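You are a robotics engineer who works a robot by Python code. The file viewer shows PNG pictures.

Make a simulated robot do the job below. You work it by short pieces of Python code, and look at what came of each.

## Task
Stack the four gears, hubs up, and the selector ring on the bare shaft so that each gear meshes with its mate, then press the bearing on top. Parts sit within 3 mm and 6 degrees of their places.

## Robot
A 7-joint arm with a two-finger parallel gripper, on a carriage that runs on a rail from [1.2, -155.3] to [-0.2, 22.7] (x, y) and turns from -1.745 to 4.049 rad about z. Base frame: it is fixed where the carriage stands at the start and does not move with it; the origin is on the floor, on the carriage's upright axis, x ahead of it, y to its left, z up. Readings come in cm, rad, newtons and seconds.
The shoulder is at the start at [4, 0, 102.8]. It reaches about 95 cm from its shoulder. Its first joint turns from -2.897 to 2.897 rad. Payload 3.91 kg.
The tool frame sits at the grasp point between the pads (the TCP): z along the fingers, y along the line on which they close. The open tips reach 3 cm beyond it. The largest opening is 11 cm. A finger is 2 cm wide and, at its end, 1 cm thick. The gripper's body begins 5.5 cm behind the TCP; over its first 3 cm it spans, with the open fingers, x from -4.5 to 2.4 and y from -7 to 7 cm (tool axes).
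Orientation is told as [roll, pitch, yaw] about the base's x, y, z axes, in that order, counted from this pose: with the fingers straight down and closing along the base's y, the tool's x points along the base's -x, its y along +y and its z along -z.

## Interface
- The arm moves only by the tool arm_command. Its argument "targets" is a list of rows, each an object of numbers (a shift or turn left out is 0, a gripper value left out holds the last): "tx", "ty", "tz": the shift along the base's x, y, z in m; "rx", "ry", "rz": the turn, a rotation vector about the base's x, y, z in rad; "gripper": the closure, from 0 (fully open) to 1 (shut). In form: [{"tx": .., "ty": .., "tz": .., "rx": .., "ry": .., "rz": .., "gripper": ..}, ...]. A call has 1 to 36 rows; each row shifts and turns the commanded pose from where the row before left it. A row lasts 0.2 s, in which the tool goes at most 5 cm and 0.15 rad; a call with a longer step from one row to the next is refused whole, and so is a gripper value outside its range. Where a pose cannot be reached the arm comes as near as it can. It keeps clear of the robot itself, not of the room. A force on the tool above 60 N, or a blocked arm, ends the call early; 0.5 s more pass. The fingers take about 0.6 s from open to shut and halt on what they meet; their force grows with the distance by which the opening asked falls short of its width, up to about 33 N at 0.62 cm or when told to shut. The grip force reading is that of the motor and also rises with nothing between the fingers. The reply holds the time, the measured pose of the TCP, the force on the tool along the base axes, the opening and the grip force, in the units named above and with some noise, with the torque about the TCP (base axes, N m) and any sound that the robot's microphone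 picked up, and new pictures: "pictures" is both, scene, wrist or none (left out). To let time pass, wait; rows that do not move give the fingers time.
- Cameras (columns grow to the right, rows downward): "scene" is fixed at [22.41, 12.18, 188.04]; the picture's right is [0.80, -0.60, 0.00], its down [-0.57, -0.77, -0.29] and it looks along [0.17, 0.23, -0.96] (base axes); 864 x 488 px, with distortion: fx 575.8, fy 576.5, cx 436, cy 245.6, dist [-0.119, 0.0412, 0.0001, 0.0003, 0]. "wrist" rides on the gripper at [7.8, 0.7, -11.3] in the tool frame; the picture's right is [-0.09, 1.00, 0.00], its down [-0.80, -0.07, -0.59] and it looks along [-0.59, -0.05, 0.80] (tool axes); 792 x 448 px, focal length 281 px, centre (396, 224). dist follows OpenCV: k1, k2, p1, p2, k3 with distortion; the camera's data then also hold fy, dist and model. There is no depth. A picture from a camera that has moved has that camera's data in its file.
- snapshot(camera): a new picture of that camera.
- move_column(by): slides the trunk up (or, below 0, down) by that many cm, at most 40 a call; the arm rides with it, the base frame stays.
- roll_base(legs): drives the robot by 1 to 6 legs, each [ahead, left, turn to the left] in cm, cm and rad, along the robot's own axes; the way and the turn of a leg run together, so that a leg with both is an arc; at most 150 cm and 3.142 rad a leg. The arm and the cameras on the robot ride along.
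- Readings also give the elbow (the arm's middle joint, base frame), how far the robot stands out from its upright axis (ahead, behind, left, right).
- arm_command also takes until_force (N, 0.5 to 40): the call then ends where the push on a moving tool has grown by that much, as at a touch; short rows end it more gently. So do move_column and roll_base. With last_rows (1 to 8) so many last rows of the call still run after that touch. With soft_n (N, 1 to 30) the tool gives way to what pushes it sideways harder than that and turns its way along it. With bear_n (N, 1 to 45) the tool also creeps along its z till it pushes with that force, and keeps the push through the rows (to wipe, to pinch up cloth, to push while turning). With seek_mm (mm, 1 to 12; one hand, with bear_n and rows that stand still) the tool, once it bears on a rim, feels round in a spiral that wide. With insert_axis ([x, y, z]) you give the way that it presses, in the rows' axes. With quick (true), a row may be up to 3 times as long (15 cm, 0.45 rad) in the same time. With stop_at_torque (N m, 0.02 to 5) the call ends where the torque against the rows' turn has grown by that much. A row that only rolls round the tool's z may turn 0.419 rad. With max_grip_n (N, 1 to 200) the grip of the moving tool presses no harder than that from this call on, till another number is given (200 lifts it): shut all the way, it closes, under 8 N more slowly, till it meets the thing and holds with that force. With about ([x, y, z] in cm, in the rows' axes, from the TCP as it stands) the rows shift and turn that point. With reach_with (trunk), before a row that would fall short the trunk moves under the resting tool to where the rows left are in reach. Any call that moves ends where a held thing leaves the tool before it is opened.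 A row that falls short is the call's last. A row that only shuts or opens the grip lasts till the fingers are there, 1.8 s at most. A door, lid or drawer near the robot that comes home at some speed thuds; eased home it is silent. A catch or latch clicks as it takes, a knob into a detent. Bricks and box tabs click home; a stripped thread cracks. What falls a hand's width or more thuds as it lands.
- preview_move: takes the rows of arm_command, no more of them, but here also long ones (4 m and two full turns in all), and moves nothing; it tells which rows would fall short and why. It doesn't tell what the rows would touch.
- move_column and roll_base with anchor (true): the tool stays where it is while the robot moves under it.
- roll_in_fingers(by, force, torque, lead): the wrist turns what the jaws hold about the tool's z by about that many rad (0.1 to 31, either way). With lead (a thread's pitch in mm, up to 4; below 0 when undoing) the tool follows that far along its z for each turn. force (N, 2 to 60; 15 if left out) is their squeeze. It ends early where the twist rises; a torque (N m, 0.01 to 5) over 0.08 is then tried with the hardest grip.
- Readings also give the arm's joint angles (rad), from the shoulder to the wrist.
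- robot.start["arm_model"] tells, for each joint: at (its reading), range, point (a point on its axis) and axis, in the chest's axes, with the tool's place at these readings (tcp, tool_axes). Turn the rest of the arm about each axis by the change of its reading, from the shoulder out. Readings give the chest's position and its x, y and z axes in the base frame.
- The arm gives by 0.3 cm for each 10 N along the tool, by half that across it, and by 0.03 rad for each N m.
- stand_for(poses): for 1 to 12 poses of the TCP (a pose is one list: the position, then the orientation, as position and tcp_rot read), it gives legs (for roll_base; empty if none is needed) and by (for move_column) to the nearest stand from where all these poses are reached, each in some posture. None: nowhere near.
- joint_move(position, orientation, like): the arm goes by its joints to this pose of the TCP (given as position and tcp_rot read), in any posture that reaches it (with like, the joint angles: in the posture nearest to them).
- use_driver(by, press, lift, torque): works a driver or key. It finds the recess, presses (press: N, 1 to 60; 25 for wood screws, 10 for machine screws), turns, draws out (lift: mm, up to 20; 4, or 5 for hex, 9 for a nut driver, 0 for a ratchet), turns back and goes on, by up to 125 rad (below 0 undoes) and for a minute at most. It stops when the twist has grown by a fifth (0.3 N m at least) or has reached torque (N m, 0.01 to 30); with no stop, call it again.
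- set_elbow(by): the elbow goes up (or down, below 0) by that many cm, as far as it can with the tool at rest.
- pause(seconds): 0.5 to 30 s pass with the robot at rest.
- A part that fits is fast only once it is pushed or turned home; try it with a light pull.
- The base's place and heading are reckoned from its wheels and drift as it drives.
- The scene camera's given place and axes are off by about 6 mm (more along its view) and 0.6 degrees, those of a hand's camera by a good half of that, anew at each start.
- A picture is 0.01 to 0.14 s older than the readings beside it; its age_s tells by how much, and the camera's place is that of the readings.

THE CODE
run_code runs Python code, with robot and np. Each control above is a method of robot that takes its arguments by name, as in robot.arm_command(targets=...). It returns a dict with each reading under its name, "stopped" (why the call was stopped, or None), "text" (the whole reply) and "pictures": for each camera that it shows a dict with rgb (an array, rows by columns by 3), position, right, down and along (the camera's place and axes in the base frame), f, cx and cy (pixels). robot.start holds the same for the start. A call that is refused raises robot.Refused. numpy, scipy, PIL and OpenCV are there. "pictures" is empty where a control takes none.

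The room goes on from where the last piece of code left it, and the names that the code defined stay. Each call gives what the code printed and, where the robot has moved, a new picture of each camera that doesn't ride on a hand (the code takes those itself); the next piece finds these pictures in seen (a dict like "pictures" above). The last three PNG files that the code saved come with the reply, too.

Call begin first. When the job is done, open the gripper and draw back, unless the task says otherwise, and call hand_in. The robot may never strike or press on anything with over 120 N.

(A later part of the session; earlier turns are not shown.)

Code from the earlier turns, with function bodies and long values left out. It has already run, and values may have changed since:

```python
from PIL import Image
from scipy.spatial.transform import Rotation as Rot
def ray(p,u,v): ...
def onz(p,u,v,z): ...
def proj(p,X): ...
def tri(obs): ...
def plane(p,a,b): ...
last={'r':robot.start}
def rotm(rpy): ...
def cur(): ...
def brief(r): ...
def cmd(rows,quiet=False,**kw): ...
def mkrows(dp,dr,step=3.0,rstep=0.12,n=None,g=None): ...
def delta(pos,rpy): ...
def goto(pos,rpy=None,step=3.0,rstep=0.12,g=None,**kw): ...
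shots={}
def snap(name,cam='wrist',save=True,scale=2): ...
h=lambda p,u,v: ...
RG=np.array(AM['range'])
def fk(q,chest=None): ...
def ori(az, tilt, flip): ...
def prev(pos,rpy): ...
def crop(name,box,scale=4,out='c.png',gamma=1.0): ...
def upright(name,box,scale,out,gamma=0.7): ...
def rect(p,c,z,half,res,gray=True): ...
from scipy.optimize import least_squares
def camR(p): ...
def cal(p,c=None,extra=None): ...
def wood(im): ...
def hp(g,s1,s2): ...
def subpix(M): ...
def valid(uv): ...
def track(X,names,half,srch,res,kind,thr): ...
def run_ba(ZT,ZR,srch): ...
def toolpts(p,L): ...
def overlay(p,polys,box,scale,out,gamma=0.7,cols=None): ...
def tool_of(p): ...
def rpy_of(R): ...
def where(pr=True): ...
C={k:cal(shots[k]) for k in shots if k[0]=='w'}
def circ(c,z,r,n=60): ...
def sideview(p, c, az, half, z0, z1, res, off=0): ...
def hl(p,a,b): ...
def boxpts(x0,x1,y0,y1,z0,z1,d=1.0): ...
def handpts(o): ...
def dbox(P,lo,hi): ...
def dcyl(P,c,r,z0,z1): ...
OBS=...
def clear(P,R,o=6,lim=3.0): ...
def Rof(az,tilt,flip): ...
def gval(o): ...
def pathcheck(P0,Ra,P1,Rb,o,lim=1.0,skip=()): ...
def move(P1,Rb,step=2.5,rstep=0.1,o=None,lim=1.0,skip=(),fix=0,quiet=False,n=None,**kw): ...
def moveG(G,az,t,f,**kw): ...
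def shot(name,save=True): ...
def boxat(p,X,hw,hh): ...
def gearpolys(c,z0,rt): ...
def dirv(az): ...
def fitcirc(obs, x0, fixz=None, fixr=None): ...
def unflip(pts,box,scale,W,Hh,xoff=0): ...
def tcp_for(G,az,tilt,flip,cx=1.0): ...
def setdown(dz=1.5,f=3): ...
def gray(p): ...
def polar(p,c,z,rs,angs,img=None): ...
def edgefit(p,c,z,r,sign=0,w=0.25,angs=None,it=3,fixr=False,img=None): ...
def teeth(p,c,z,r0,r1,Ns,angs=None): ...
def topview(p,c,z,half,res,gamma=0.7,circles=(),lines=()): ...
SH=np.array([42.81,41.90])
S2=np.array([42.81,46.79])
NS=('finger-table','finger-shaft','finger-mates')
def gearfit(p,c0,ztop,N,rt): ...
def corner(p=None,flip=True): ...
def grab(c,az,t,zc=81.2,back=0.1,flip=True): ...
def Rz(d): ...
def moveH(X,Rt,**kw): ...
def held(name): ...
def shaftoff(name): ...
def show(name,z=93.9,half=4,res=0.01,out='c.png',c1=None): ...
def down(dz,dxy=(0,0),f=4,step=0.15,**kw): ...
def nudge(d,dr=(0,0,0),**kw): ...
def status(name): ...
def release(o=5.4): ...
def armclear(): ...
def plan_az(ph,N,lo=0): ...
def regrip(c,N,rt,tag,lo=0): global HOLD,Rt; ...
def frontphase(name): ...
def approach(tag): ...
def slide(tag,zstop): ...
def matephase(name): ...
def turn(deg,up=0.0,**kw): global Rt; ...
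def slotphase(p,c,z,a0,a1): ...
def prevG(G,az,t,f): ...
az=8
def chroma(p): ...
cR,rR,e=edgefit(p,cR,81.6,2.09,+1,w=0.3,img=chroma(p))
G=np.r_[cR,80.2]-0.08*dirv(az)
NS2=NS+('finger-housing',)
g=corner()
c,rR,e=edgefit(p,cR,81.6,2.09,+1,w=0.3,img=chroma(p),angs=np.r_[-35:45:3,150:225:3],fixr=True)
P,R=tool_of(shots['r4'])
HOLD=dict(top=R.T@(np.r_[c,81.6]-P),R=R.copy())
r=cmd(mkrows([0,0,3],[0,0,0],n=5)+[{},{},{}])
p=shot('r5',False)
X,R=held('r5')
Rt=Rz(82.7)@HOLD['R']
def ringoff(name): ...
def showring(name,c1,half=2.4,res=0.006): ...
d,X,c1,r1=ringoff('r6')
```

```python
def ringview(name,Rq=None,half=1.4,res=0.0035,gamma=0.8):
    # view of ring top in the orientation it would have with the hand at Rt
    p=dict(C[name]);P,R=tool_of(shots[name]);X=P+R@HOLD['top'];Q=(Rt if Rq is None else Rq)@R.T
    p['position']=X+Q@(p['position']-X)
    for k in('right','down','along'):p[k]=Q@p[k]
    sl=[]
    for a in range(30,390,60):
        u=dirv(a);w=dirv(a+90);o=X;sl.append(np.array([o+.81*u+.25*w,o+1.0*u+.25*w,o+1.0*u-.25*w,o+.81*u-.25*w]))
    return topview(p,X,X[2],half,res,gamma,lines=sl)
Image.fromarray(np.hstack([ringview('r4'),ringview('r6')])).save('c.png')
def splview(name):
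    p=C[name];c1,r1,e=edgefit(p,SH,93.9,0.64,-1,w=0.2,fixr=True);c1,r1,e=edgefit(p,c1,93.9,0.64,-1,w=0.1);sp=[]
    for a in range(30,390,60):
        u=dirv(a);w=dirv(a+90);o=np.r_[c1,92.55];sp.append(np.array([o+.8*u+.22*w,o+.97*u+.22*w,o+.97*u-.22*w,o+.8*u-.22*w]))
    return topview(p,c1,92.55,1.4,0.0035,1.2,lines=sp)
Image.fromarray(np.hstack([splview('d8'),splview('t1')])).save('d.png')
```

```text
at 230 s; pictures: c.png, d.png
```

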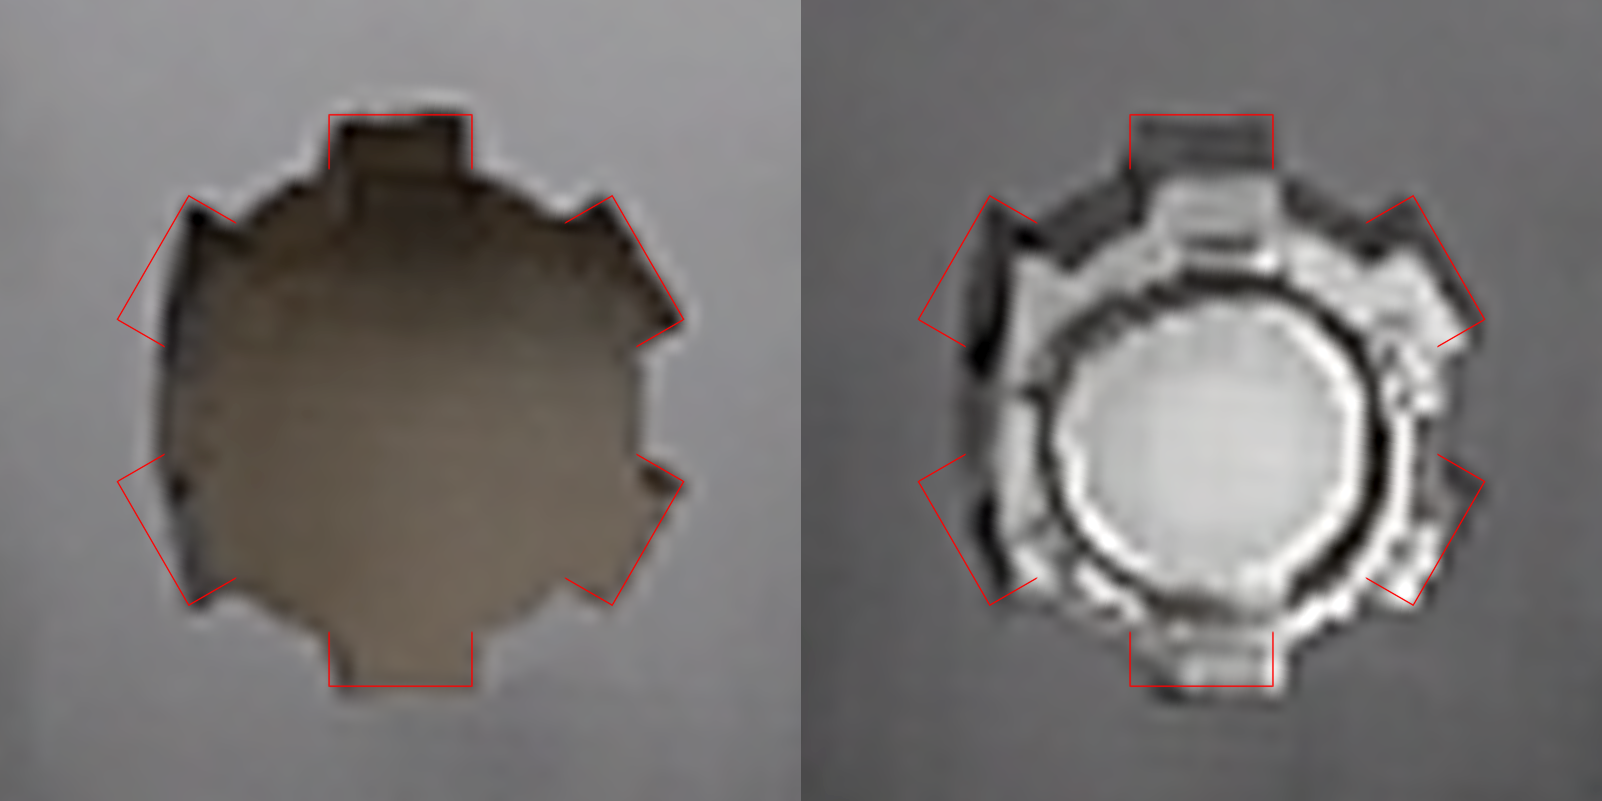

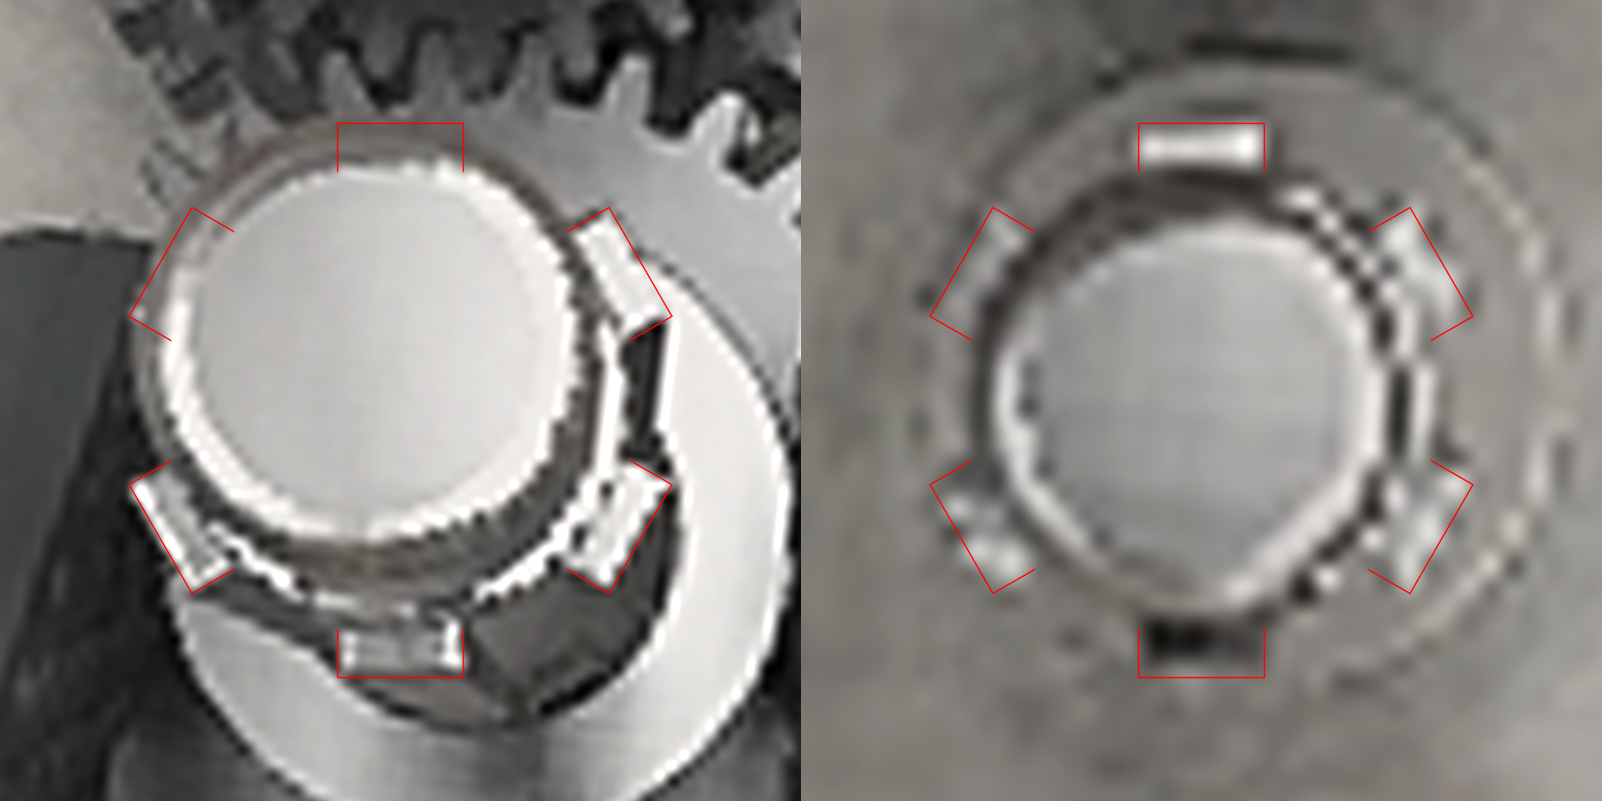

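```python
HOLD['top']=HOLD['top']+Rt.T@np.array([0,-0.02,0])
Rt=Rz(-0.5)@Rt
def servo(fn,tag,tol=0.03,n=5,rot=True):
    for i in range(n+1):
        d,X,c1,r1=fn(tag);_,R=held(tag)
        er=Rot.from_matrix(Rt@R.T).as_rotvec()
        if (np.linalg.norm(d)<tol and (not rot or np.linalg.norm(er)<0.006)) or i==n: break
        assert np.linalg.norm(d)<0.35 and abs(r1-.635)<.04
        er=er*0.7 if (rot and np.linalg.norm(er)>0.004) else np.zeros(3)
        cmd(mkrows([*(d*0.75),0],er,n=1)+[{},{}],quiet=True,about=[float(a) for a in R@HOLD['top']])
    return d,X,c1,r1
d,X,c1,r1=servo(ringoff,'r7',0.06)
r=down(X[2]-95.75,step=0.2,f=3)
d,X,c1,r1=servo(ringoff,'r7',0.035)
r=down(X[2]-94.55,step=0.1,f=3)
d,X,c1,r1=ringoff('r8');showring('r8',c1)
```

```text
r7 ring [43.   41.85 96.6 ] shaft-ring [-0.119  0.079] r 0.629 0.009 by S2 [-0.142  0.105] 0.867 tilt [-3.5  2.6 15.2]
r7 ring [42.96 41.91 96.57] shaft-ring [-0.076  0.018] r 0.63 0.01 by S2 [-0.091  0.039] 0.865 tilt [-3.6  3.6  0.8]
r7 ring [42.76 41.94 96.56] shaft-ring [-0.001  0.008] r 0.631 0.01 by S2 [-0.01   0.015] 0.86 tilt [-3.7  3.3  0.4]
t 233.6 pos [42.67, 41.01, 97.24] rot [-0.007, 0.621, -1.572] F [-0.1, 0.5, -1.6] T [0.0, 0.0, 0.03] open 4.11 gf 33.2 stop None
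r7 ring [42.76 42.08 95.66] shaft-ring [-0.002 -0.03 ] r 0.626 0.01 by S2 [-0.027 -0.041] 0.86 tilt [-3.7  3.4  1.9]
t 236.3 pos [42.75, 41.04, 96.0] rot [-0.006, 0.621, -1.571] F [-0.4, 0.4, -1.2] T [-0.02, -0.02, 0.01] open 4.11 gf 33.6 stop None
r8 ring [42.88 42.   94.62] shaft-ring [ 0.004 -0.003] r 0.631 0.009 by S2 [-0.017  0.003] 0.87 tilt [-4.6  2.4  0.4]
at 236 s; pictures: scene, c.png
```

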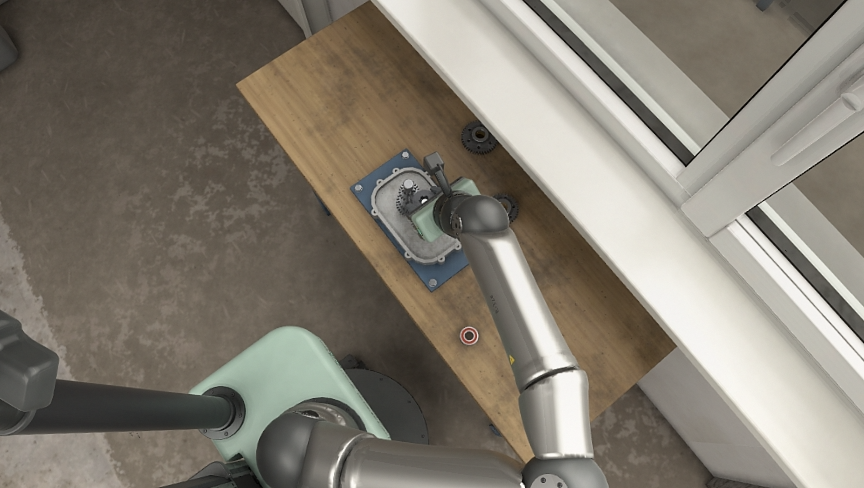

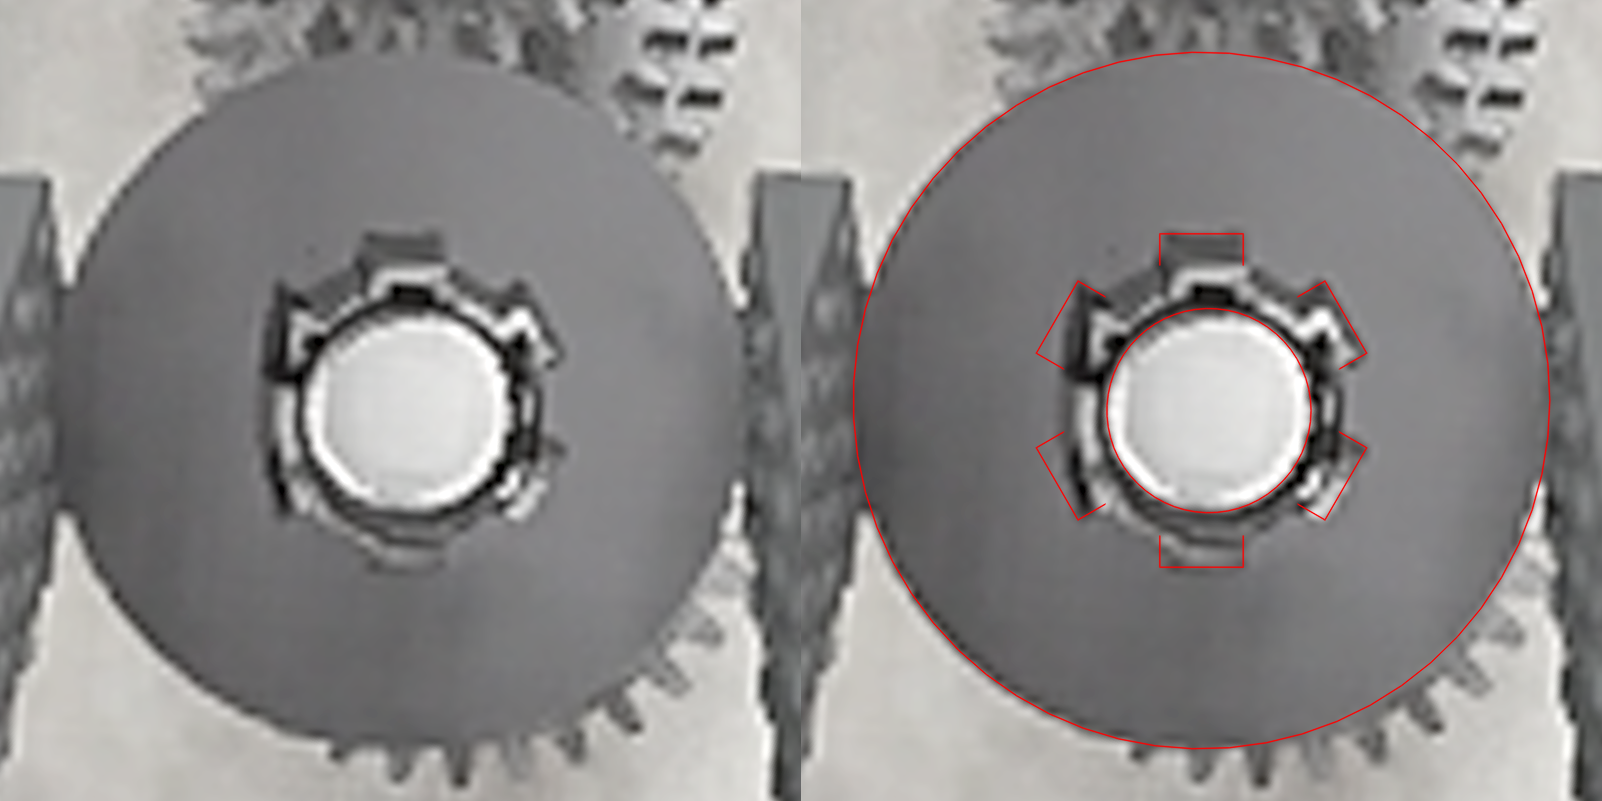

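```python
r=down(1.4,step=0.08,f=4)
d,X,c1,r1=ringoff('r9');showring('r9',c1)
```

```text
t 240.2 pos [42.73, 40.99, 94.57] rot [-0.006, 0.621, -1.571] F [-0.2, -0.2, -0.4] T [0.0, 0.02, 0.01] open 4.11 gf 33.2 stop None
r9 ring [42.87 41.97 93.26] shaft-ring [ 0.008 -0.018] r 0.648 0.01 by S2 [-0.03   0.018] 0.876 tilt [-3.7  2.5  2.1]
at 240 s; pictures: scene, c.png
```

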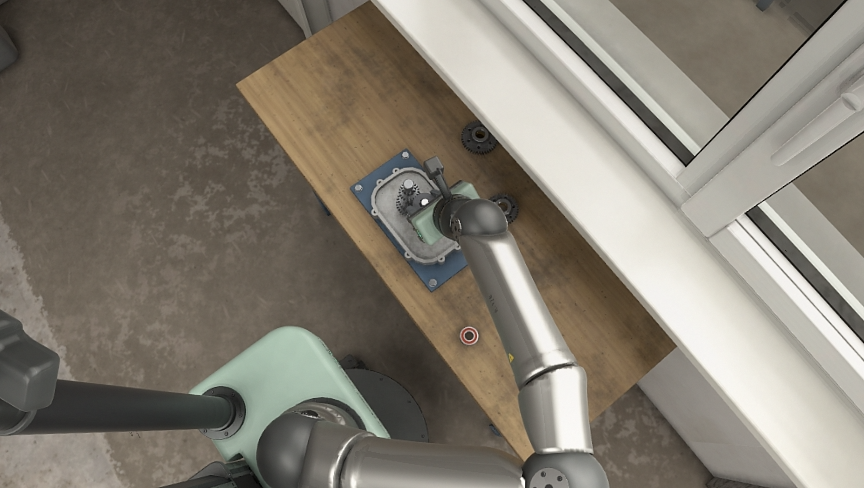

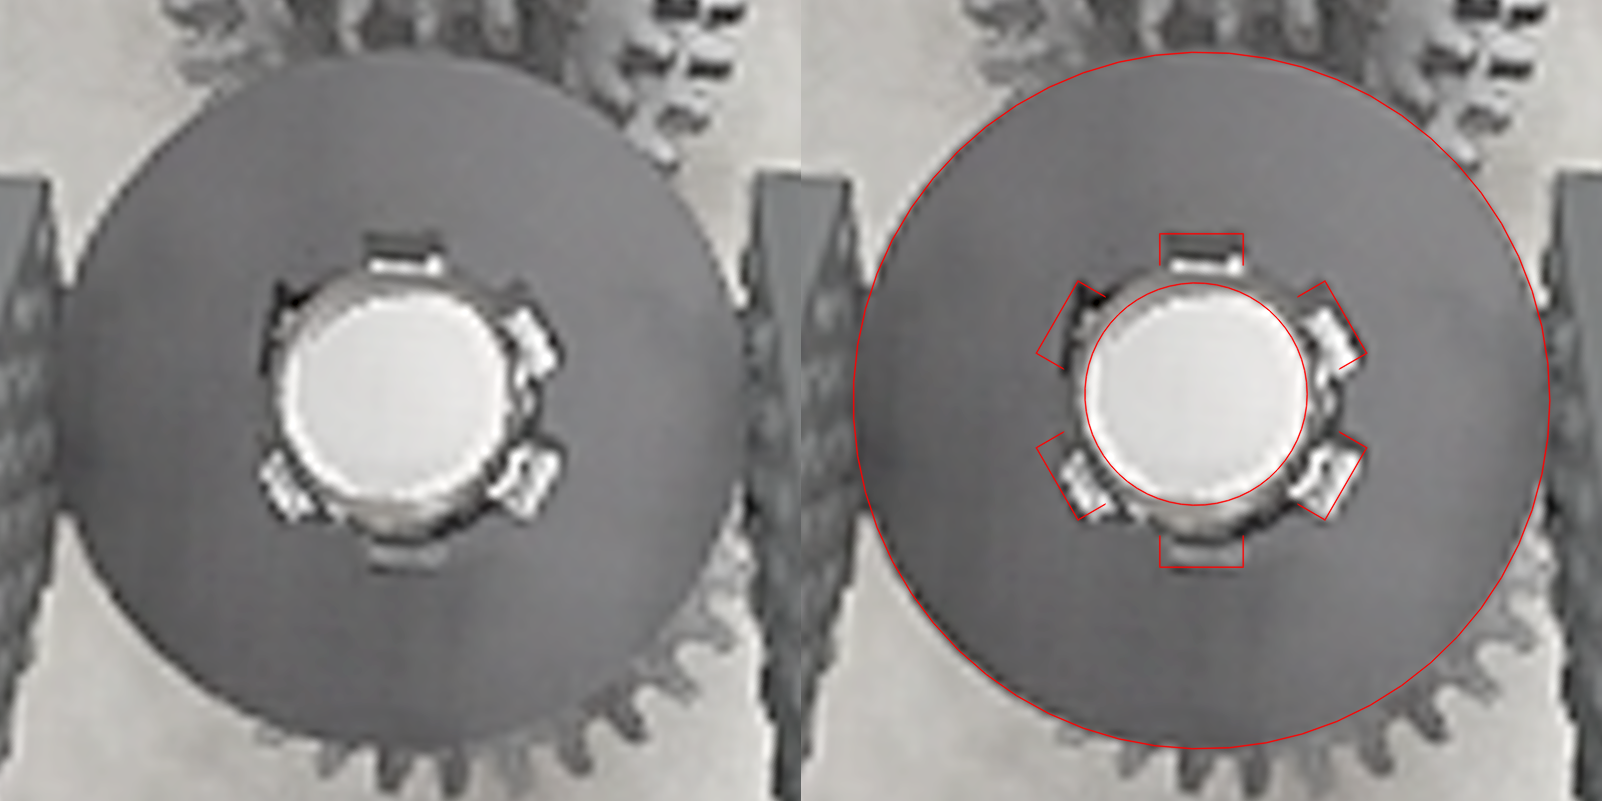

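```python
ok=slide('r10',89.0)
if ok: r=down(1.2,step=0.1,f=4)
X,F=status('r11');armclear();show('r11',z=88.4,half=4.4,res=0.011)
```

```text
r10 top [42.87 41.97 93.26] F [0.33, 0.12, -0.76] T [0.0, 0.0, -0.03] bore shift [ 0.007 -0.023] tilt [-3.8  2.4  2. ]
t 243.0 pos [42.64, 40.93, 92.79] rot [0.001, 0.625, -1.57] F [1.0, 0.4, -1.0] T [0.01, -0.05, -0.02] open 4.11 gf 32.7 stop None
r10 top [42.73 41.98 91.19] F [1.04, 0.48, -1.22] T [-0.02, 0.02, -0.03] bore shift [-0.032  0.03 ] tilt [-3.4 -0.7 -0.7]
t 245.8 pos [42.57, 41.02, 90.83] rot [0.001, 0.627, -1.569] F [1.4, 2.5, 0.1] T [0.06, -0.06, -0.01] open 4.11 gf 33.1 stop None
r10 top [42.82 41.84 89.26] F [1.73, 2.28, 0.06] T [0.05, -0.03, -0.05] bore shift [-0.019  0.001] tilt [ 0.7 -2.9  0.2]
t 247.4 pos [42.69, 40.96, 90.4] rot [-0.002, 0.623, -1.568] F [1.6, 0.0, -0.8] T [0.01, -0.01, -0.03] open 4.11 gf 32.9 stop None
r10 top [42.78 41.93 88.96] F [0.13, 0.0, -1.15] T [0.06, 0.03, 0.01] bore shift [-0.061  0.01 ] tilt [-2.9  0.4 -0.3]
t 250.0 pos [42.72, 40.96, 89.98] rot [-0.004, 0.624, -1.568] F [-0.9, -0.3, 0.3] T [0.03, 0.0, -0.03] open 4.11 gf 32.9 stop stopped in row 7: the force on the tool changed by as much as was asked; the commanded pose now lies on the row's line, as far along as the tool got
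r11 top [42.86 41.94 88.61] F [-0.18, 0.15, 0.28] T [-0.01, -0.01, 0.01] bore shift [-0.05  -0.017] tilt [-2.1 -0.4 -0.2]
  elbow [ 30.  -2. 121.] wrist [ 43.  29. 107.] {'sill': 10.5, 'table': 22.8, 'housing': 20.5, 'shaft': 13.7, 'mates': 17.8, 'window': 19.2}
at 251 s; pictures: scene, c.png
```

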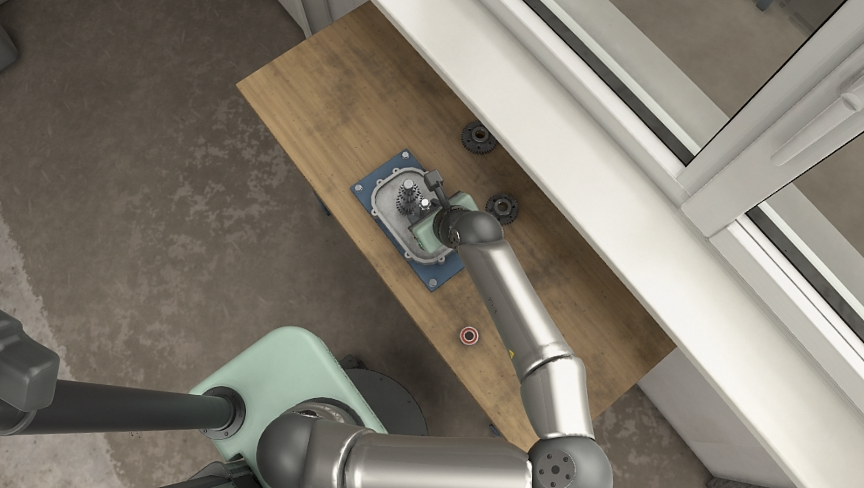

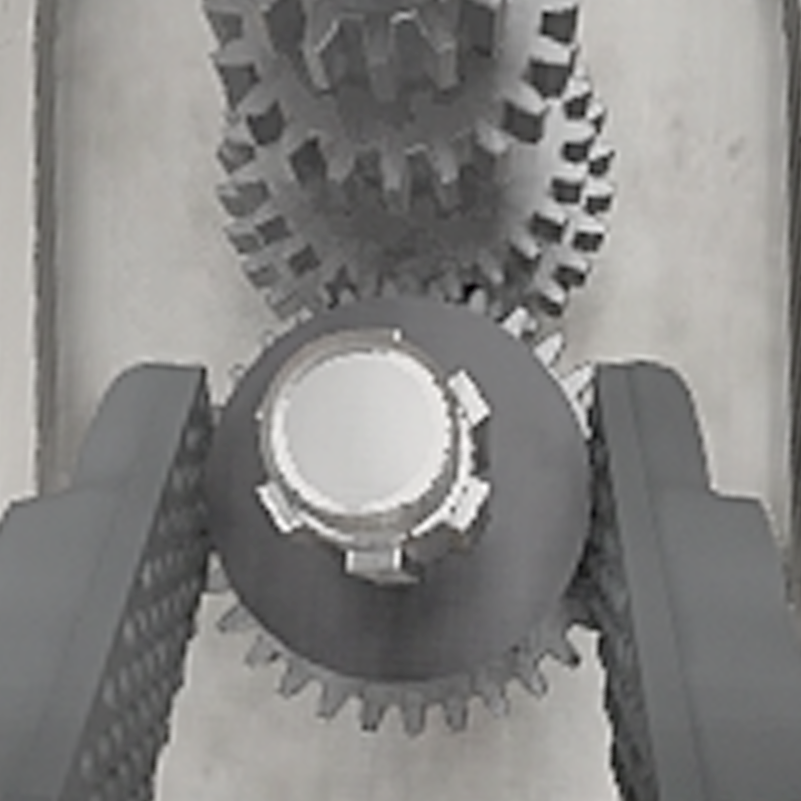

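```python
release(6.0)
P,R,_=where(False)
move(P+[0,-2,6],R,skip=NS)
moveG((42,28,100),90,36,True);armclear()
r=robot.set_elbow(by=20);last['r']=r;print(r['text']);armclear()
P0,Ra,_=where(False)
print(robot.preview_move(targets=mkrows(np.array([43,25,102])-P0,Rot.from_matrix(Rof(-90,0,False)@Ra.T).as_rotvec(),2,0.1)+mkrows([0,0,0],[0,0,np.radians(115)],2,0.12))['text'])
```

```text
t 251.7 pos [42.72, 40.97, 89.98] rot [-0.004, 0.624, -1.568] F [0.4, 0.1, -0.4] T [0.03, 0.0, -0.01] open 6.02 gf 0.1 stop None
t 252.9 pos [42.57, 40.36, 91.45] rot [-0.004, 0.624, -1.57] F [-0.3, 0.1, 0.0] T [0.03, -0.01, 0.01] open 6.02 gf 0.2 stop None
TCP [42.91 36.25 96.47] err [ 0.16 -0.11 -0.01] [ 2. -3.  1.] F [1.1, -0.1, -0.4] open 6.02 q [ 1.    1.09  1.6   2.2   2.34 -0.76 -0.61] stop None clear {}
TCP [ 42.87  34.48 102.59] err [-0.04  0.23  0.12] [-1. -1. -1.] F [0.3, -0.4, -0.4] open 6.02 q [ 1.08  1.07  1.75  2.14  2.45 -0.92 -0.64] stop None clear {}
TCP [ 41.83  26.71 103.08] err [-0.17 -0.34  0.07] [-1.  1.  3.] F [-0.1, -0.3, -0.8] open 6.02 q [ 1.28  1.15  1.82  2.15  2.47 -1.05 -0.78] stop None clear {}
  elbow [ 17. -12. 119.] wrist [ 42.  15. 120.] {'sill': 18.1, 'table': 34.7, 'housing': 37.1, 'shaft': 32.9, 'mates': 36.9, 'window': 20.2}
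t: 257.6
position: [41.84, 26.8, 103.02]
tcp_rot: [0.0, 0.627, -1.57]
force: [0.4, 0.8, -0.4]
ft_torque: [0.01, 0.0, -0.04]
opening: 6.02
grip_force: 0.1
joint angles: [1.339, 0.845, 1.667, 2.152, 2.831, -0.897, -1.119]
elbow: [13.78, -6.58, 128.32]
out of reach, approached as far as the arm can: row 1
trunk travel left (down, up): [-47.5, 11.5]
robot x, y, heading: [-0.26, 19.75, 0.004]
stands out: [47.7, 20.9, 27.3, 196.2]
chest position: [-0.21, 19.89, 102.96]
chest axes: [[1.0, 0.0018, -0.0001], [-0.0018, 1.0, 0.0002], [0.0001, -0.0002, 1.0]]
  elbow [ 14.  -7. 128.] wrist [ 42.  15. 120.] {'sill': 18.2, 'table': 35.7, 'housing': 37.2, 'shaft': 33.0, 'mates': 37.0, 'window': 20.2}
every row is in reach
at 258 s; pictures: scene
```

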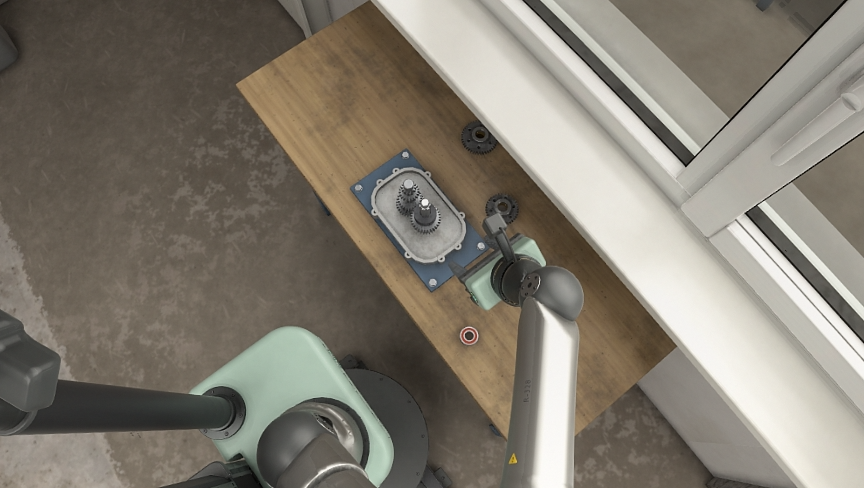

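```python
moveG((39,28,108),90,36,True);armclear()
def ik(P,R,q0):
    def res(q):
        p,Rm,_,_=fk(q);return np.r_[p-P,30*Rot.from_matrix(Rm@R.T).as_rotvec(),0.05*(q-q0)]
    return least_squares(res,np.array(q0,float),bounds=(RG[:,0],RG[:,1])).x
Pg,Rg=np.array([40,24,110.]),Rof(-90,0,False)
qg=ik(Pg,Rg,[-0.1,0.0,0,1.9,0,1.2,1.5]);q0=np.array(last['r']['joint angles']);print(qg.round(2))
for s_ in np.linspace(0,1,9):
    p,Rm,pts,_=fk(q0+(qg-q0)*s_);print(p.round(0),pts[5].round(0),clear(p,Rm,6,12))
```

```text
TCP [ 39.09  27.23 110.84] err [ 0.09  0.18 -0.17] [-5. -1.  1.] F [0.7, 0.3, -0.1] open 6.02 q [ 1.4   0.97  1.97  2.11  2.73 -1.11 -0.85] stop None clear {}
  elbow [ 13. -10. 126.] wrist [ 39.  15. 128.] {'sill': 26.1, 'table': 41.9, 'housing': 44.4, 'shaft': 38.6, 'mates': 42.3, 'window': 23.2}
[-0.1  -0.05  0.01  2.02  0.    1.17  1.68]
[ 39.  27. 111.] [ 39.  15. 128.] {}
[ 48.  29. 105.] [ 42.  20. 123.] {'finger-sill': 4.5, 'body-sill': 6.8}
[ 54.  31. 102.] [ 44.  24. 118.] {'finger-sill': -1.6, 'finger-window': 6.8, 'body-sill': 3.0, 'body-window': 7.9, 'wrist-sill': 9.7, 'cam-sill': 11.9}
[ 58.  34. 102.] [ 45.  26. 116.] {'finger-sill': -1.6, 'finger-window': 3.0, 'body-sill': 1.3, 'body-window': 5.7, 'wrist-sill': 7.2, 'wrist-window': 12.0, 'cam-sill': 10.1}
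[ 58.  37. 103.] [ 46.  27. 116.] {'finger-sill': -1.6, 'finger-window': 2.9, 'body-sill': 1.1, 'body-shaft': 11.3, 'body-window': 5.2, 'wrist-sill': 6.7, 'wrist-window': 11.8, 'cam-sill': 10.4}
[ 55.  39. 103.] [ 45.  28. 117.] {'finger-sill': -1.3, 'finger-shaft': 10.3, 'finger-window': 5.9, 'body-sill': 2.7, 'body-shaft': 11.1, 'body-window': 6.4, 'wrist-sill': 8.2}
[ 50.  38. 104.] [ 45.  27. 121.] {'finger-sill': 1.8, 'finger-shaft': 7.8, 'finger-mates': 10.5, 'finger-window': 10.8, 'body-sill': 5.4, 'body-window': 9.5, 'wrist-sill': 11.5}
[ 45.  32. 106.] [ 43.  26. 125.] {'finger-sill': 7.3, 'finger-shaft': 11.7, 'body-sill': 8.9}
[ 40.  24. 110.] [ 40.  24. 131.] {}
at 259 s; pictures: scene
```

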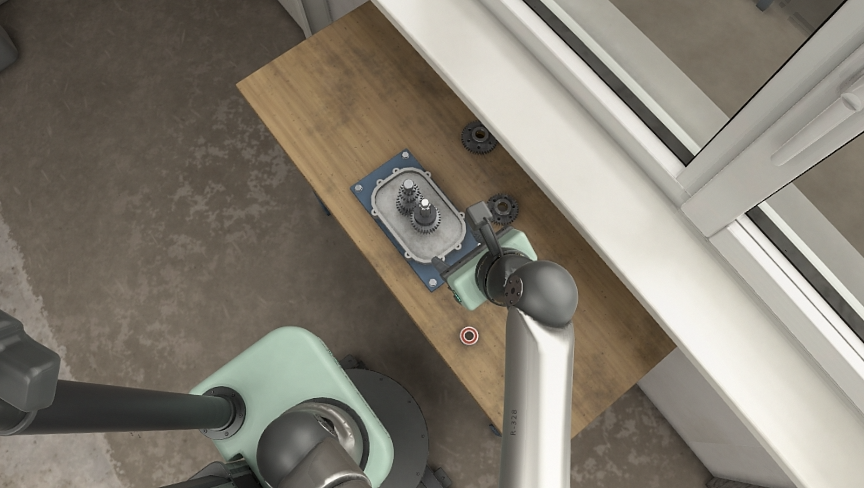

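```python
moveG((33,54,107),65,36,True);armclear()
def simjoint(Pg,Rg,seed):
    qg=ik(Pg,Rg,seed);q0=np.array(last['r']['joint angles']);print(q0,qg.round(2))
    for s_ in np.linspace(0,1,7):
        p,Rm,pts,_=fk(q0+(qg-q0)*s_);print(p.round(0),pts[5].round(0),clear(p,Rm,6,14))
    return qg
Pg,Rg=tcp_for((33,54,107),65,30,True)
qg=simjoint(Pg,Rg,[-0.4,0.0,0.3,2.1,0.6,0.5,2.0])
```

```text
TCP [ 32.46  53.21 109.79] err [-0.14  0.07 -0.23] [ 6. -1.  0.] F [0.2, -1.1, 0.2] open 6.02 q [ 0.9   0.48  1.96  2.21  2.46 -0.55  0.31] stop None clear {}
  elbow [ 17.   9. 137.] wrist [ 27.  42. 126.] {'sill': 33.5, 'table': 42.5, 'housing': 40.5, 'shaft': 31.7, 'mates': 32.7, 'window': 34.7}
[ 0.901  0.476  1.962  2.213  2.463 -0.55   0.312] [-0.37 -0.08  0.39  2.13  0.36  0.62  2.53]
[ 32.  53. 110.] [ 27.  42. 126.] {}
[ 36.  56. 108.] [ 28.  45. 123.] {}
[ 38.  59. 108.] [ 29.  46. 121.] {}
[ 37.  61. 108.] [ 29.  47. 121.] {}
[ 35.  61. 108.] [ 29.  47. 122.] {}
[ 33.  59. 109.] [ 29.  46. 124.] {}
[ 33.  53. 110.] [ 28.  44. 128.] {}
at 261 s; pictures: scene
```

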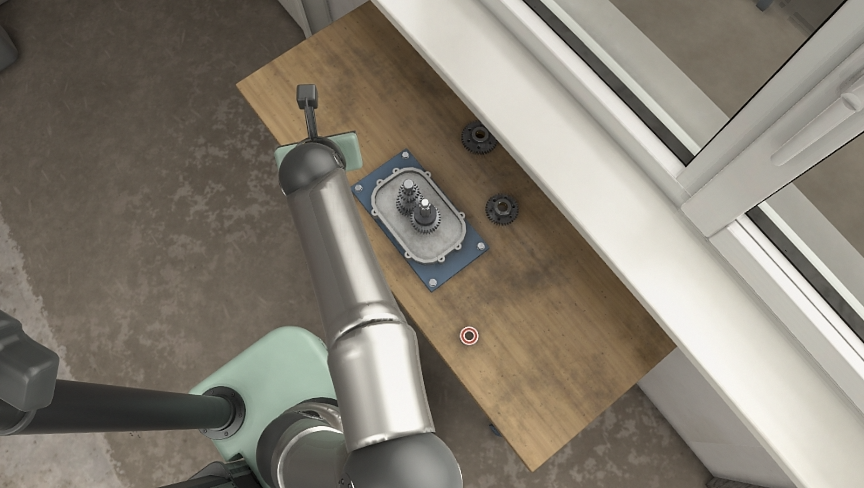

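```python
r=robot.joint_move(position=[float(x) for x in Pg],orientation=[float(x) for x in rpy_of(Rg)],like=[float(x) for x in qg]);last['r']=r;brief(r);print(r['joint angles']);armclear()
move((42,40,106),Rof(-90,0,False));armclear()
move((44,28,102),Rof(25,0,False));armclear()
az,t=25,33
moveG((51,29,90),az,t,False,o=5.4);armclear()
moveG((54.5,33.8,84.5),az,t,False,step=1.5);armclear()
p=shot('e1')
for k in ('w8','w10','w12','w11'): print(k,edgefit(C[k],(57.3,35.6),81.92,1.7,-1,w=0.3))
print(edgefit(p,(57.3,35.6),81.92,1.7,0,w=0.3))
```

```text
t 265.1 pos [32.74, 53.44, 110.18] rot [0.004, 0.519, -2.003] F [0.1, 0.3, -0.6] T [-0.01, 0.0, -0.03] open 6.02 gf 0.2 stop None
[-0.307, -0.084, 0.445, 2.126, 0.374, 0.634, 2.515]
  elbow [  4.  21. 141.] wrist [ 28.  44. 128.] {'sill': 33.5, 'table': 43.9, 'housing': 41.8, 'shaft': 32.7, 'mates': 33.5, 'window': 33.5}
TCP [ 41.97  40.15 106.05] err [-0.03  0.15  0.05] [ 2.  2. -4.] F [0.4, 0.1, -0.2] open 6.02 q [-0.2   0.16  0.31  1.9  -0.05  1.09  2.12] stop None clear {}
  elbow [ 13.  23. 140.] wrist [ 42.  40. 126.] {'sill': 23.3, 'table': 42.4, 'housing': 39.6, 'shaft': 28.5, 'mates': 29.9, 'window': 20.1}
TCP [ 44.13  27.75 101.91] err [ 0.13 -0.25 -0.09] [1. 6. 1.] F [0.2, 0.1, 0.6] open 6.02 q [ 0.14  0.16  0.36  2.03 -0.07  0.96 -0.18] stop None clear {}
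  elbow [ 13.  20. 140.] wrist [ 44.  28. 122.] {'sill': 18.8, 'table': 38.3, 'housing': 36.0, 'shaft': 27.4, 'mates': 30.4, 'window': 17.9}
TCP [50.36 28.73 93.25] err [0.08 0.06 0.19] [-6. -8.  0.] F [0.3, 0.2, 0.2] open 5.41 q [ 0.41  0.31  0.58  2.3   0.21  0.02 -0.55] stop None clear {}
  elbow [ 18.  16. 138.] wrist [ 40.  24. 110.] {'sill': 14.3, 'table': 26.4, 'housing': 25.3, 'shaft': 19.9, 'mates': 24.0, 'window': 22.0}
TCP [53.73 33.57 87.63] err [-0.05  0.1   0.07] [-1.  2.  0.] F [0.5, 0.1, 0.2] open 5.41 q [ 0.06  0.5   0.33  2.19  0.26 -0.09 -0.51] stop None clear {'body-sill': 2.5}
  elbow [ 25.  20. 135.] wrist [ 43.  29. 105.] {'sill': 9.6, 'table': 20.7, 'housing': 18.5, 'shaft': 12.4, 'mates': 16.6, 'window': 18.5}
w8 (array([57.04054654, 35.61835641]), np.float64(1.7214307038253218), 0.013765221163614783)
w10 (array([57.12623259, 35.61925164]), np.float64(1.7148327716687033), 0.020290065874565943)
w12 (array([57.02412729, 35.7042149 ]), np.float64(1.7112453556994667), 0.008323293085188421)
w11 (array([57.02443937, 35.68123814]), np.float64(1.7160111252239263), 0.013155420881870938)
(array([57.39254746, 35.7532389 ]), np.float64(1.7376926030243454), 0.01188391318064852)
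at 275 s; pictures: scene, e1.png
```

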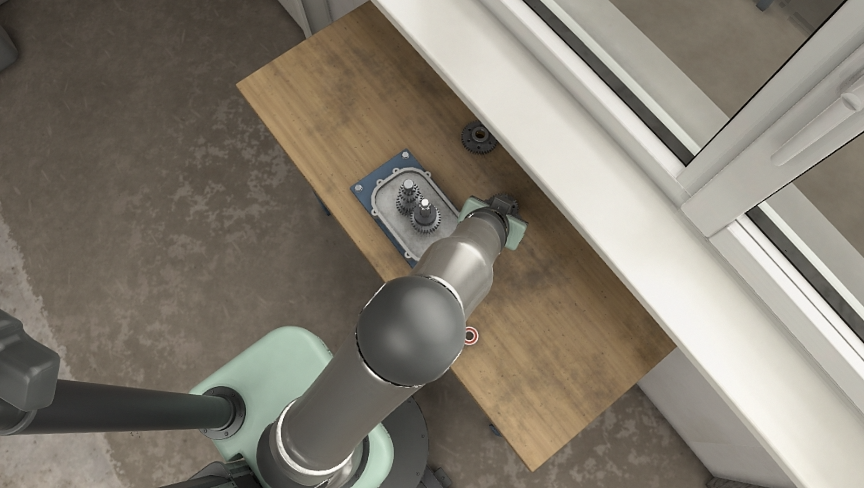

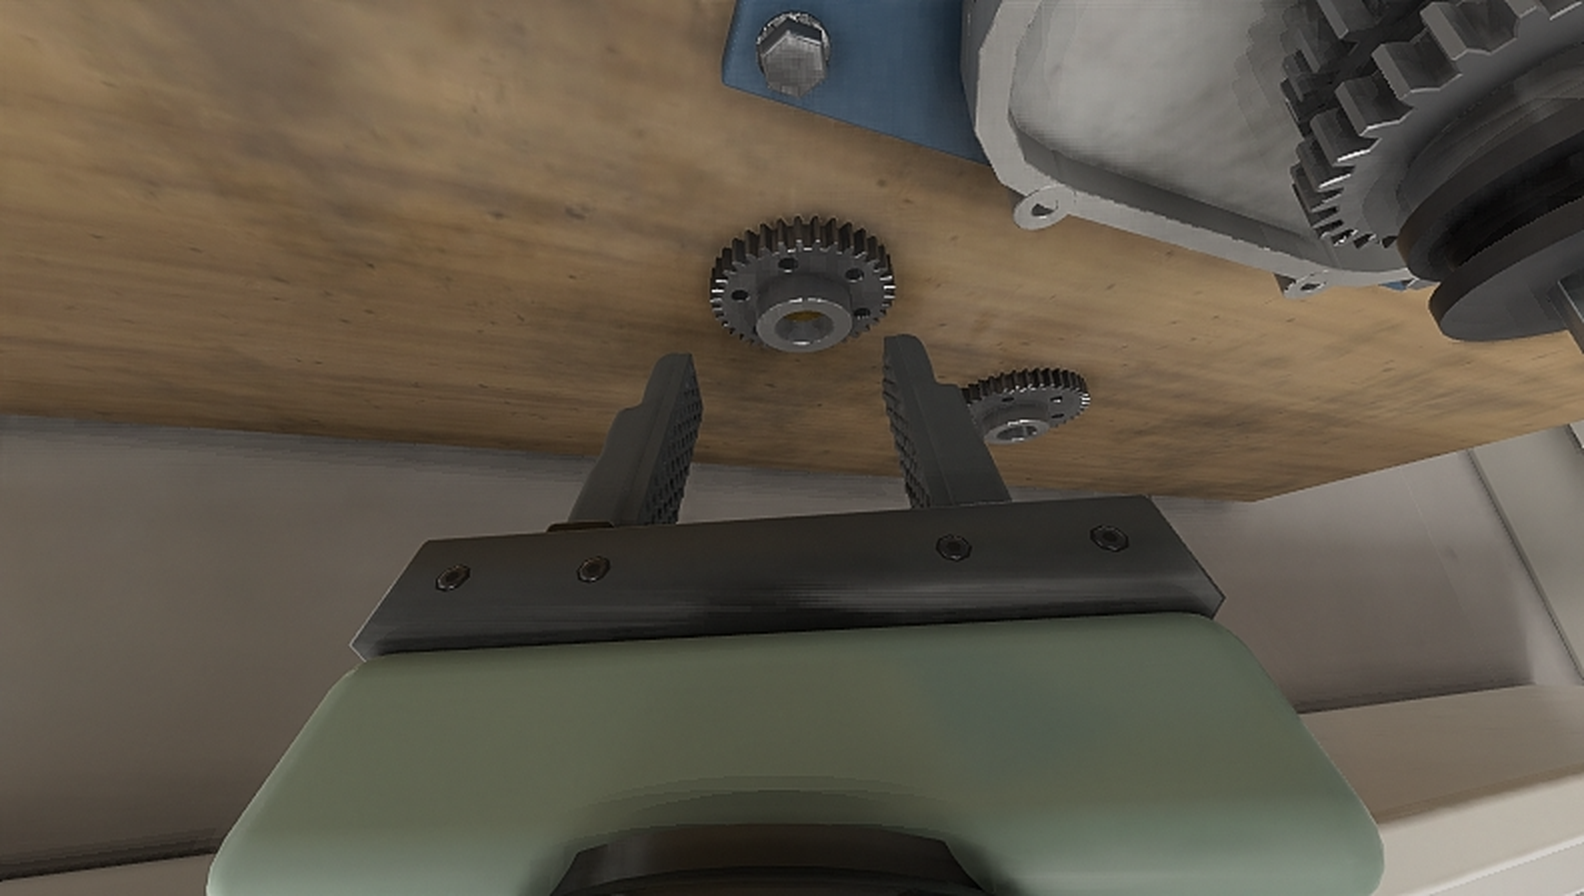

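```python
STACK=[(2.9,86.0),(2.1,88.6)]
OBS['shaft']=lambda P:np.min([dcyl(P,SH,1,80,92.6),dcyl(P,SH,.75,80,93.9)]+[dcyl(P,SH,r,80,z) for r,z in STACK],0)
cC=np.array([57.12,35.68])
moveG(np.r_[cC,82.6]-0.3*dirv(az),az,t,False,step=0.8,skip=NS,until_force=4,fix=1);armclear()
p=shot('e2',False);print(edgefit(p,cC,82.0,1.7,0,w=0.3))
grab(cC,az,t,zc=81.22,back=0.1,flip=False)
p=shot('e3',False)
r=cmd(mkrows([-0.7,-0.7,1.5],[0,0,0],n=5)+[{},{},{}]);print(r.get('mean force'))
p=shot('e4',False)
a=overlay(C['e3'],[],(326,110,466,230),6,None,0.6);b=overlay(p,[],(326,110,466,230),6,None,0.6)
Image.fromarray(np.hstack([b,a])[::-1,::-1]).save('c.png')
```

```text
TCP [56.22 35.12 85.65] err [ 0.1  -0.1  -0.01] [ 8. -3. -0.] F [0.0, 0.1, 1.1] open 5.41 q [ 0.01  0.58  0.3   2.1   0.26 -0.1  -0.51] stop None clear {'body-sill': 2.1}
  elbow [ 28.  21. 133.] wrist [ 46.  30. 103.] {'sill': 7.2, 'table': 18.7, 'housing': 16.3, 'shaft': 10.3, 'mates': 14.5, 'window': 16.2}
(array([57.20767148, 35.7007366 ]), np.float64(1.7118256403256136), 0.00871037696111654)
TCP [56.13 35.4  84.54] err [-0.18  0.1   0.01] [0. 3. 0.] F [1.1, -0.5, 0.7] open 5.41 q [-0.01  0.61  0.28  2.1   0.27 -0.11 -0.51] stop None clear {'body-sill': 2.6}
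corner [56.84 35.74 81.48] want [57.03 35.64 81.22]
corner [57.07 35.69 81.31] [0.2, 0.1, -0.7]
[0.0, 0.3, -0.7]
t 281.3 pos [56.23, 35.33, 84.31] rot [0.004, -0.577, 0.437] F [0.4, -0.6, 0.1] T [0.03, 0.01, -0.01] open 3.3 gf 32.7 stop None
mean [-0.04, -0.05, 0.18] corner [57.07 35.69 81.31]
t 283.0 pos [55.56, 34.58, 85.78] rot [0.002, -0.574, 0.436] F [0.3, -0.4, -2.2] T [0.03, 0.01, 0.01] open 3.3 gf 32.7 stop None
[0.38, 0.13, -2.22]
at 283 s; pictures: scene, c.png
```

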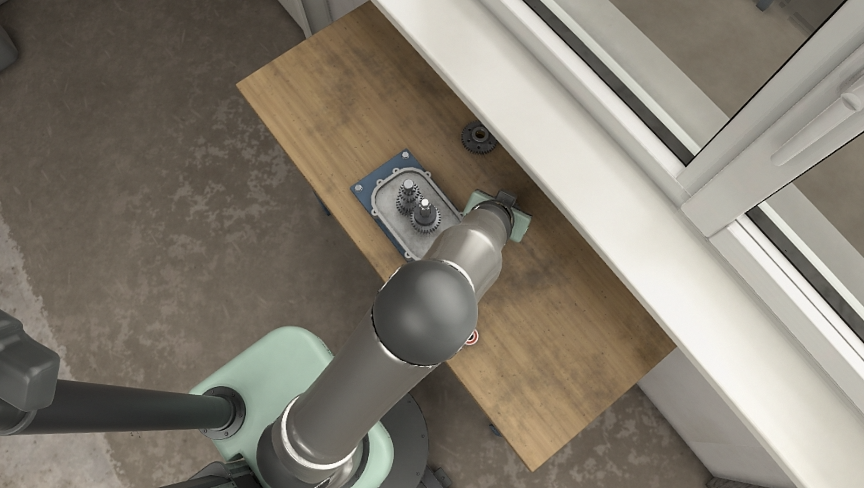

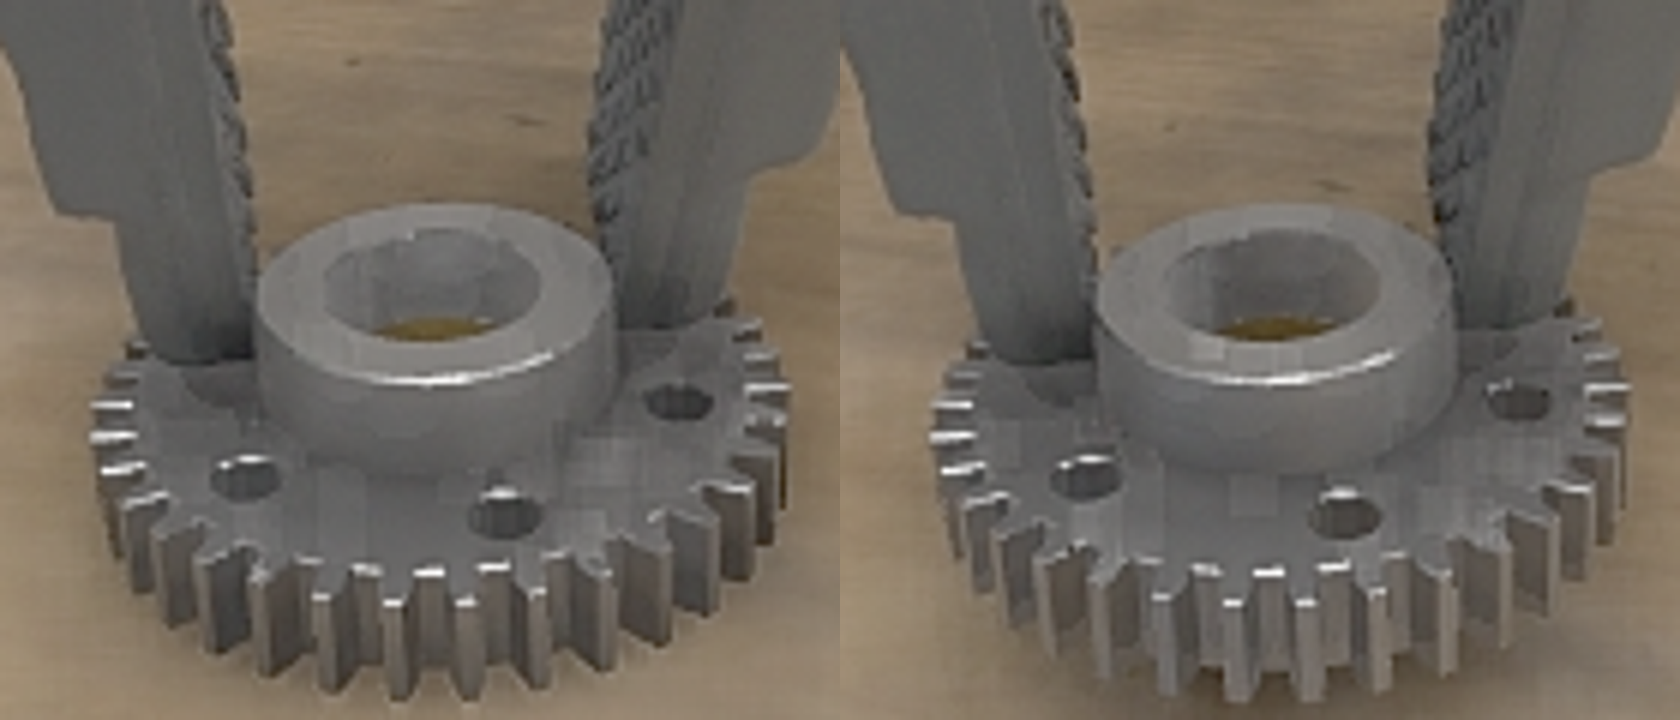

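```python
moveG((54.5,25,83.3),35,33,False,step=2,skip=NS);armclear()
moveG((46,20,83.3),55,33,False,step=2,skip=NS);armclear()
moveG((46,20,81.9),55,33,False,step=0.6,skip=NS)
setdown()
r=cmd([{'gripper':gval(5.4)},{}]);cC=corner(flip=False);print(cC)
moveG((45.7,19.6,88),55,33,False,skip=NS)
move((45,20,95),Rof(30,0,False))
move((45,20,95),Rof(-90,0,False))
moveG((46,20,88),90,36,True);armclear()
p=shot('e5',False)
c=gearfit(p,cC,81.9,36,3.33)[0];print(c,teeth(p,c,81,3.03,3.25,range(33,40)))
Image.fromarray(topview(p,c,81.9,4.4,0.011)).save('c.png')
```

```text
TCP [54.   24.56 86.45] err [0.15 0.02 0.08] [-2. -1. -1.] F [0.2, -0.3, -2.8] open 3.3 q [ 0.62  0.62  0.68  2.18 -0.05  0.   -0.68] stop None clear {'body-sill': 2.2}
  elbow [ 25.   8. 132.] wrist [ 45.  18. 104.] {'sill': 8.3, 'table': 19.7, 'housing': 21.2, 'shaft': 21.0, 'mates': 25.6, 'window': 17.3}
TCP [45.52 19.49 86.48] err [-0.02  0.14  0.12] [-1.  2.  2.] F [-0.3, 0.4, -1.4] open 3.3 q [ 1.12  0.72  1.    2.32 -0.24  0.2  -1.04] stop None clear {'body-sill': 2.0}
  elbow [ 18.  -3. 130.] wrist [ 39.  10. 104.] {'sill': 13.9, 'table': 19.6, 'housing': 25.7, 'shaft': 28.5, 'mates': 33.1, 'window': 22.9}
TCP [45.57 19.33 84.85] err [ 0.03 -0.02 -0.11] [-2.  2.  1.] F [0.0, -1.1, -2.4] open 3.3 q [ 1.09  0.75  0.96  2.32 -0.26  0.16 -1.05] stop None clear {}
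t 288.8 pos [45.58, 19.43, 84.46] rot [0.003, -0.581, 0.962] F [0.2, -0.6, -3.0] T [0.02, 0.0, -0.03] open 3.3 gf 33.2 stop stopped in row 6: the force on the tool changed by as much as was asked; the commanded pose now lies on the row's line, as far along as the tool got
  camTCP [45.55 19.34 84.43] [-0.0003 -0.5806  0.9609]
t 289.5 pos [45.58, 19.43, 84.46] rot [0.0, -0.581, 0.961] F [0.9, -0.3, 0.1] T [0.0, -0.01, 0.0] open 5.39 gf 0.0 stop None
[46.02752963 20.00122407 81.36791176]
TCP [45.33 19.12 91.  ] err [ 0.08  0.17 -0.06] [-6.  3. -1.] F [0.4, -0.1, -0.4] open 5.39 q [ 1.26  0.65  1.17  2.31 -0.19  0.31 -1.03] stop None clear {}
TCP [44.75 19.73 95.14] err [-0.25 -0.27  0.14] [-3. -6. -5.] F [0.3, 0.2, -0.3] open 5.39 q [ 0.64  0.32  0.73  2.12 -0.3   0.79 -0.24] stop None clear {}
TCP [45.   19.99 94.76] err [ 0.   -0.01 -0.24] [ 0. -2.  5.] F [0.2, 0.6, -0.5] open 5.39 q [ 0.27  0.27  0.31  2.12 -0.12  0.76  1.69] stop None clear {}
TCP [46.07 19.12 91.11] err [0.07 0.08 0.09] [-2. -5. -7.] F [-0.3, -0.9, -0.7] open 5.39 q [0.74 0.52 0.52 2.08 0.49 0.82 0.95] stop None clear {}
  elbow [ 21.   7. 134.] wrist [ 46.   7. 108.] {'sill': 8.0, 'table': 23.7, 'housing': 30.9, 'shaft': 32.8, 'mates': 37.5, 'window': 16.3}
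[46.03061424 19.91177131] [(33, 0.3, 5.16), (34, 3.0, 3.21), (35, 10.8, 2.58), (36, 24.6, 3.9), (37, 10.7, 4.77), (38, 3.4, 4.94), (39, 1.0, 4.02)]
at 299 s; pictures: scene, c.png
```

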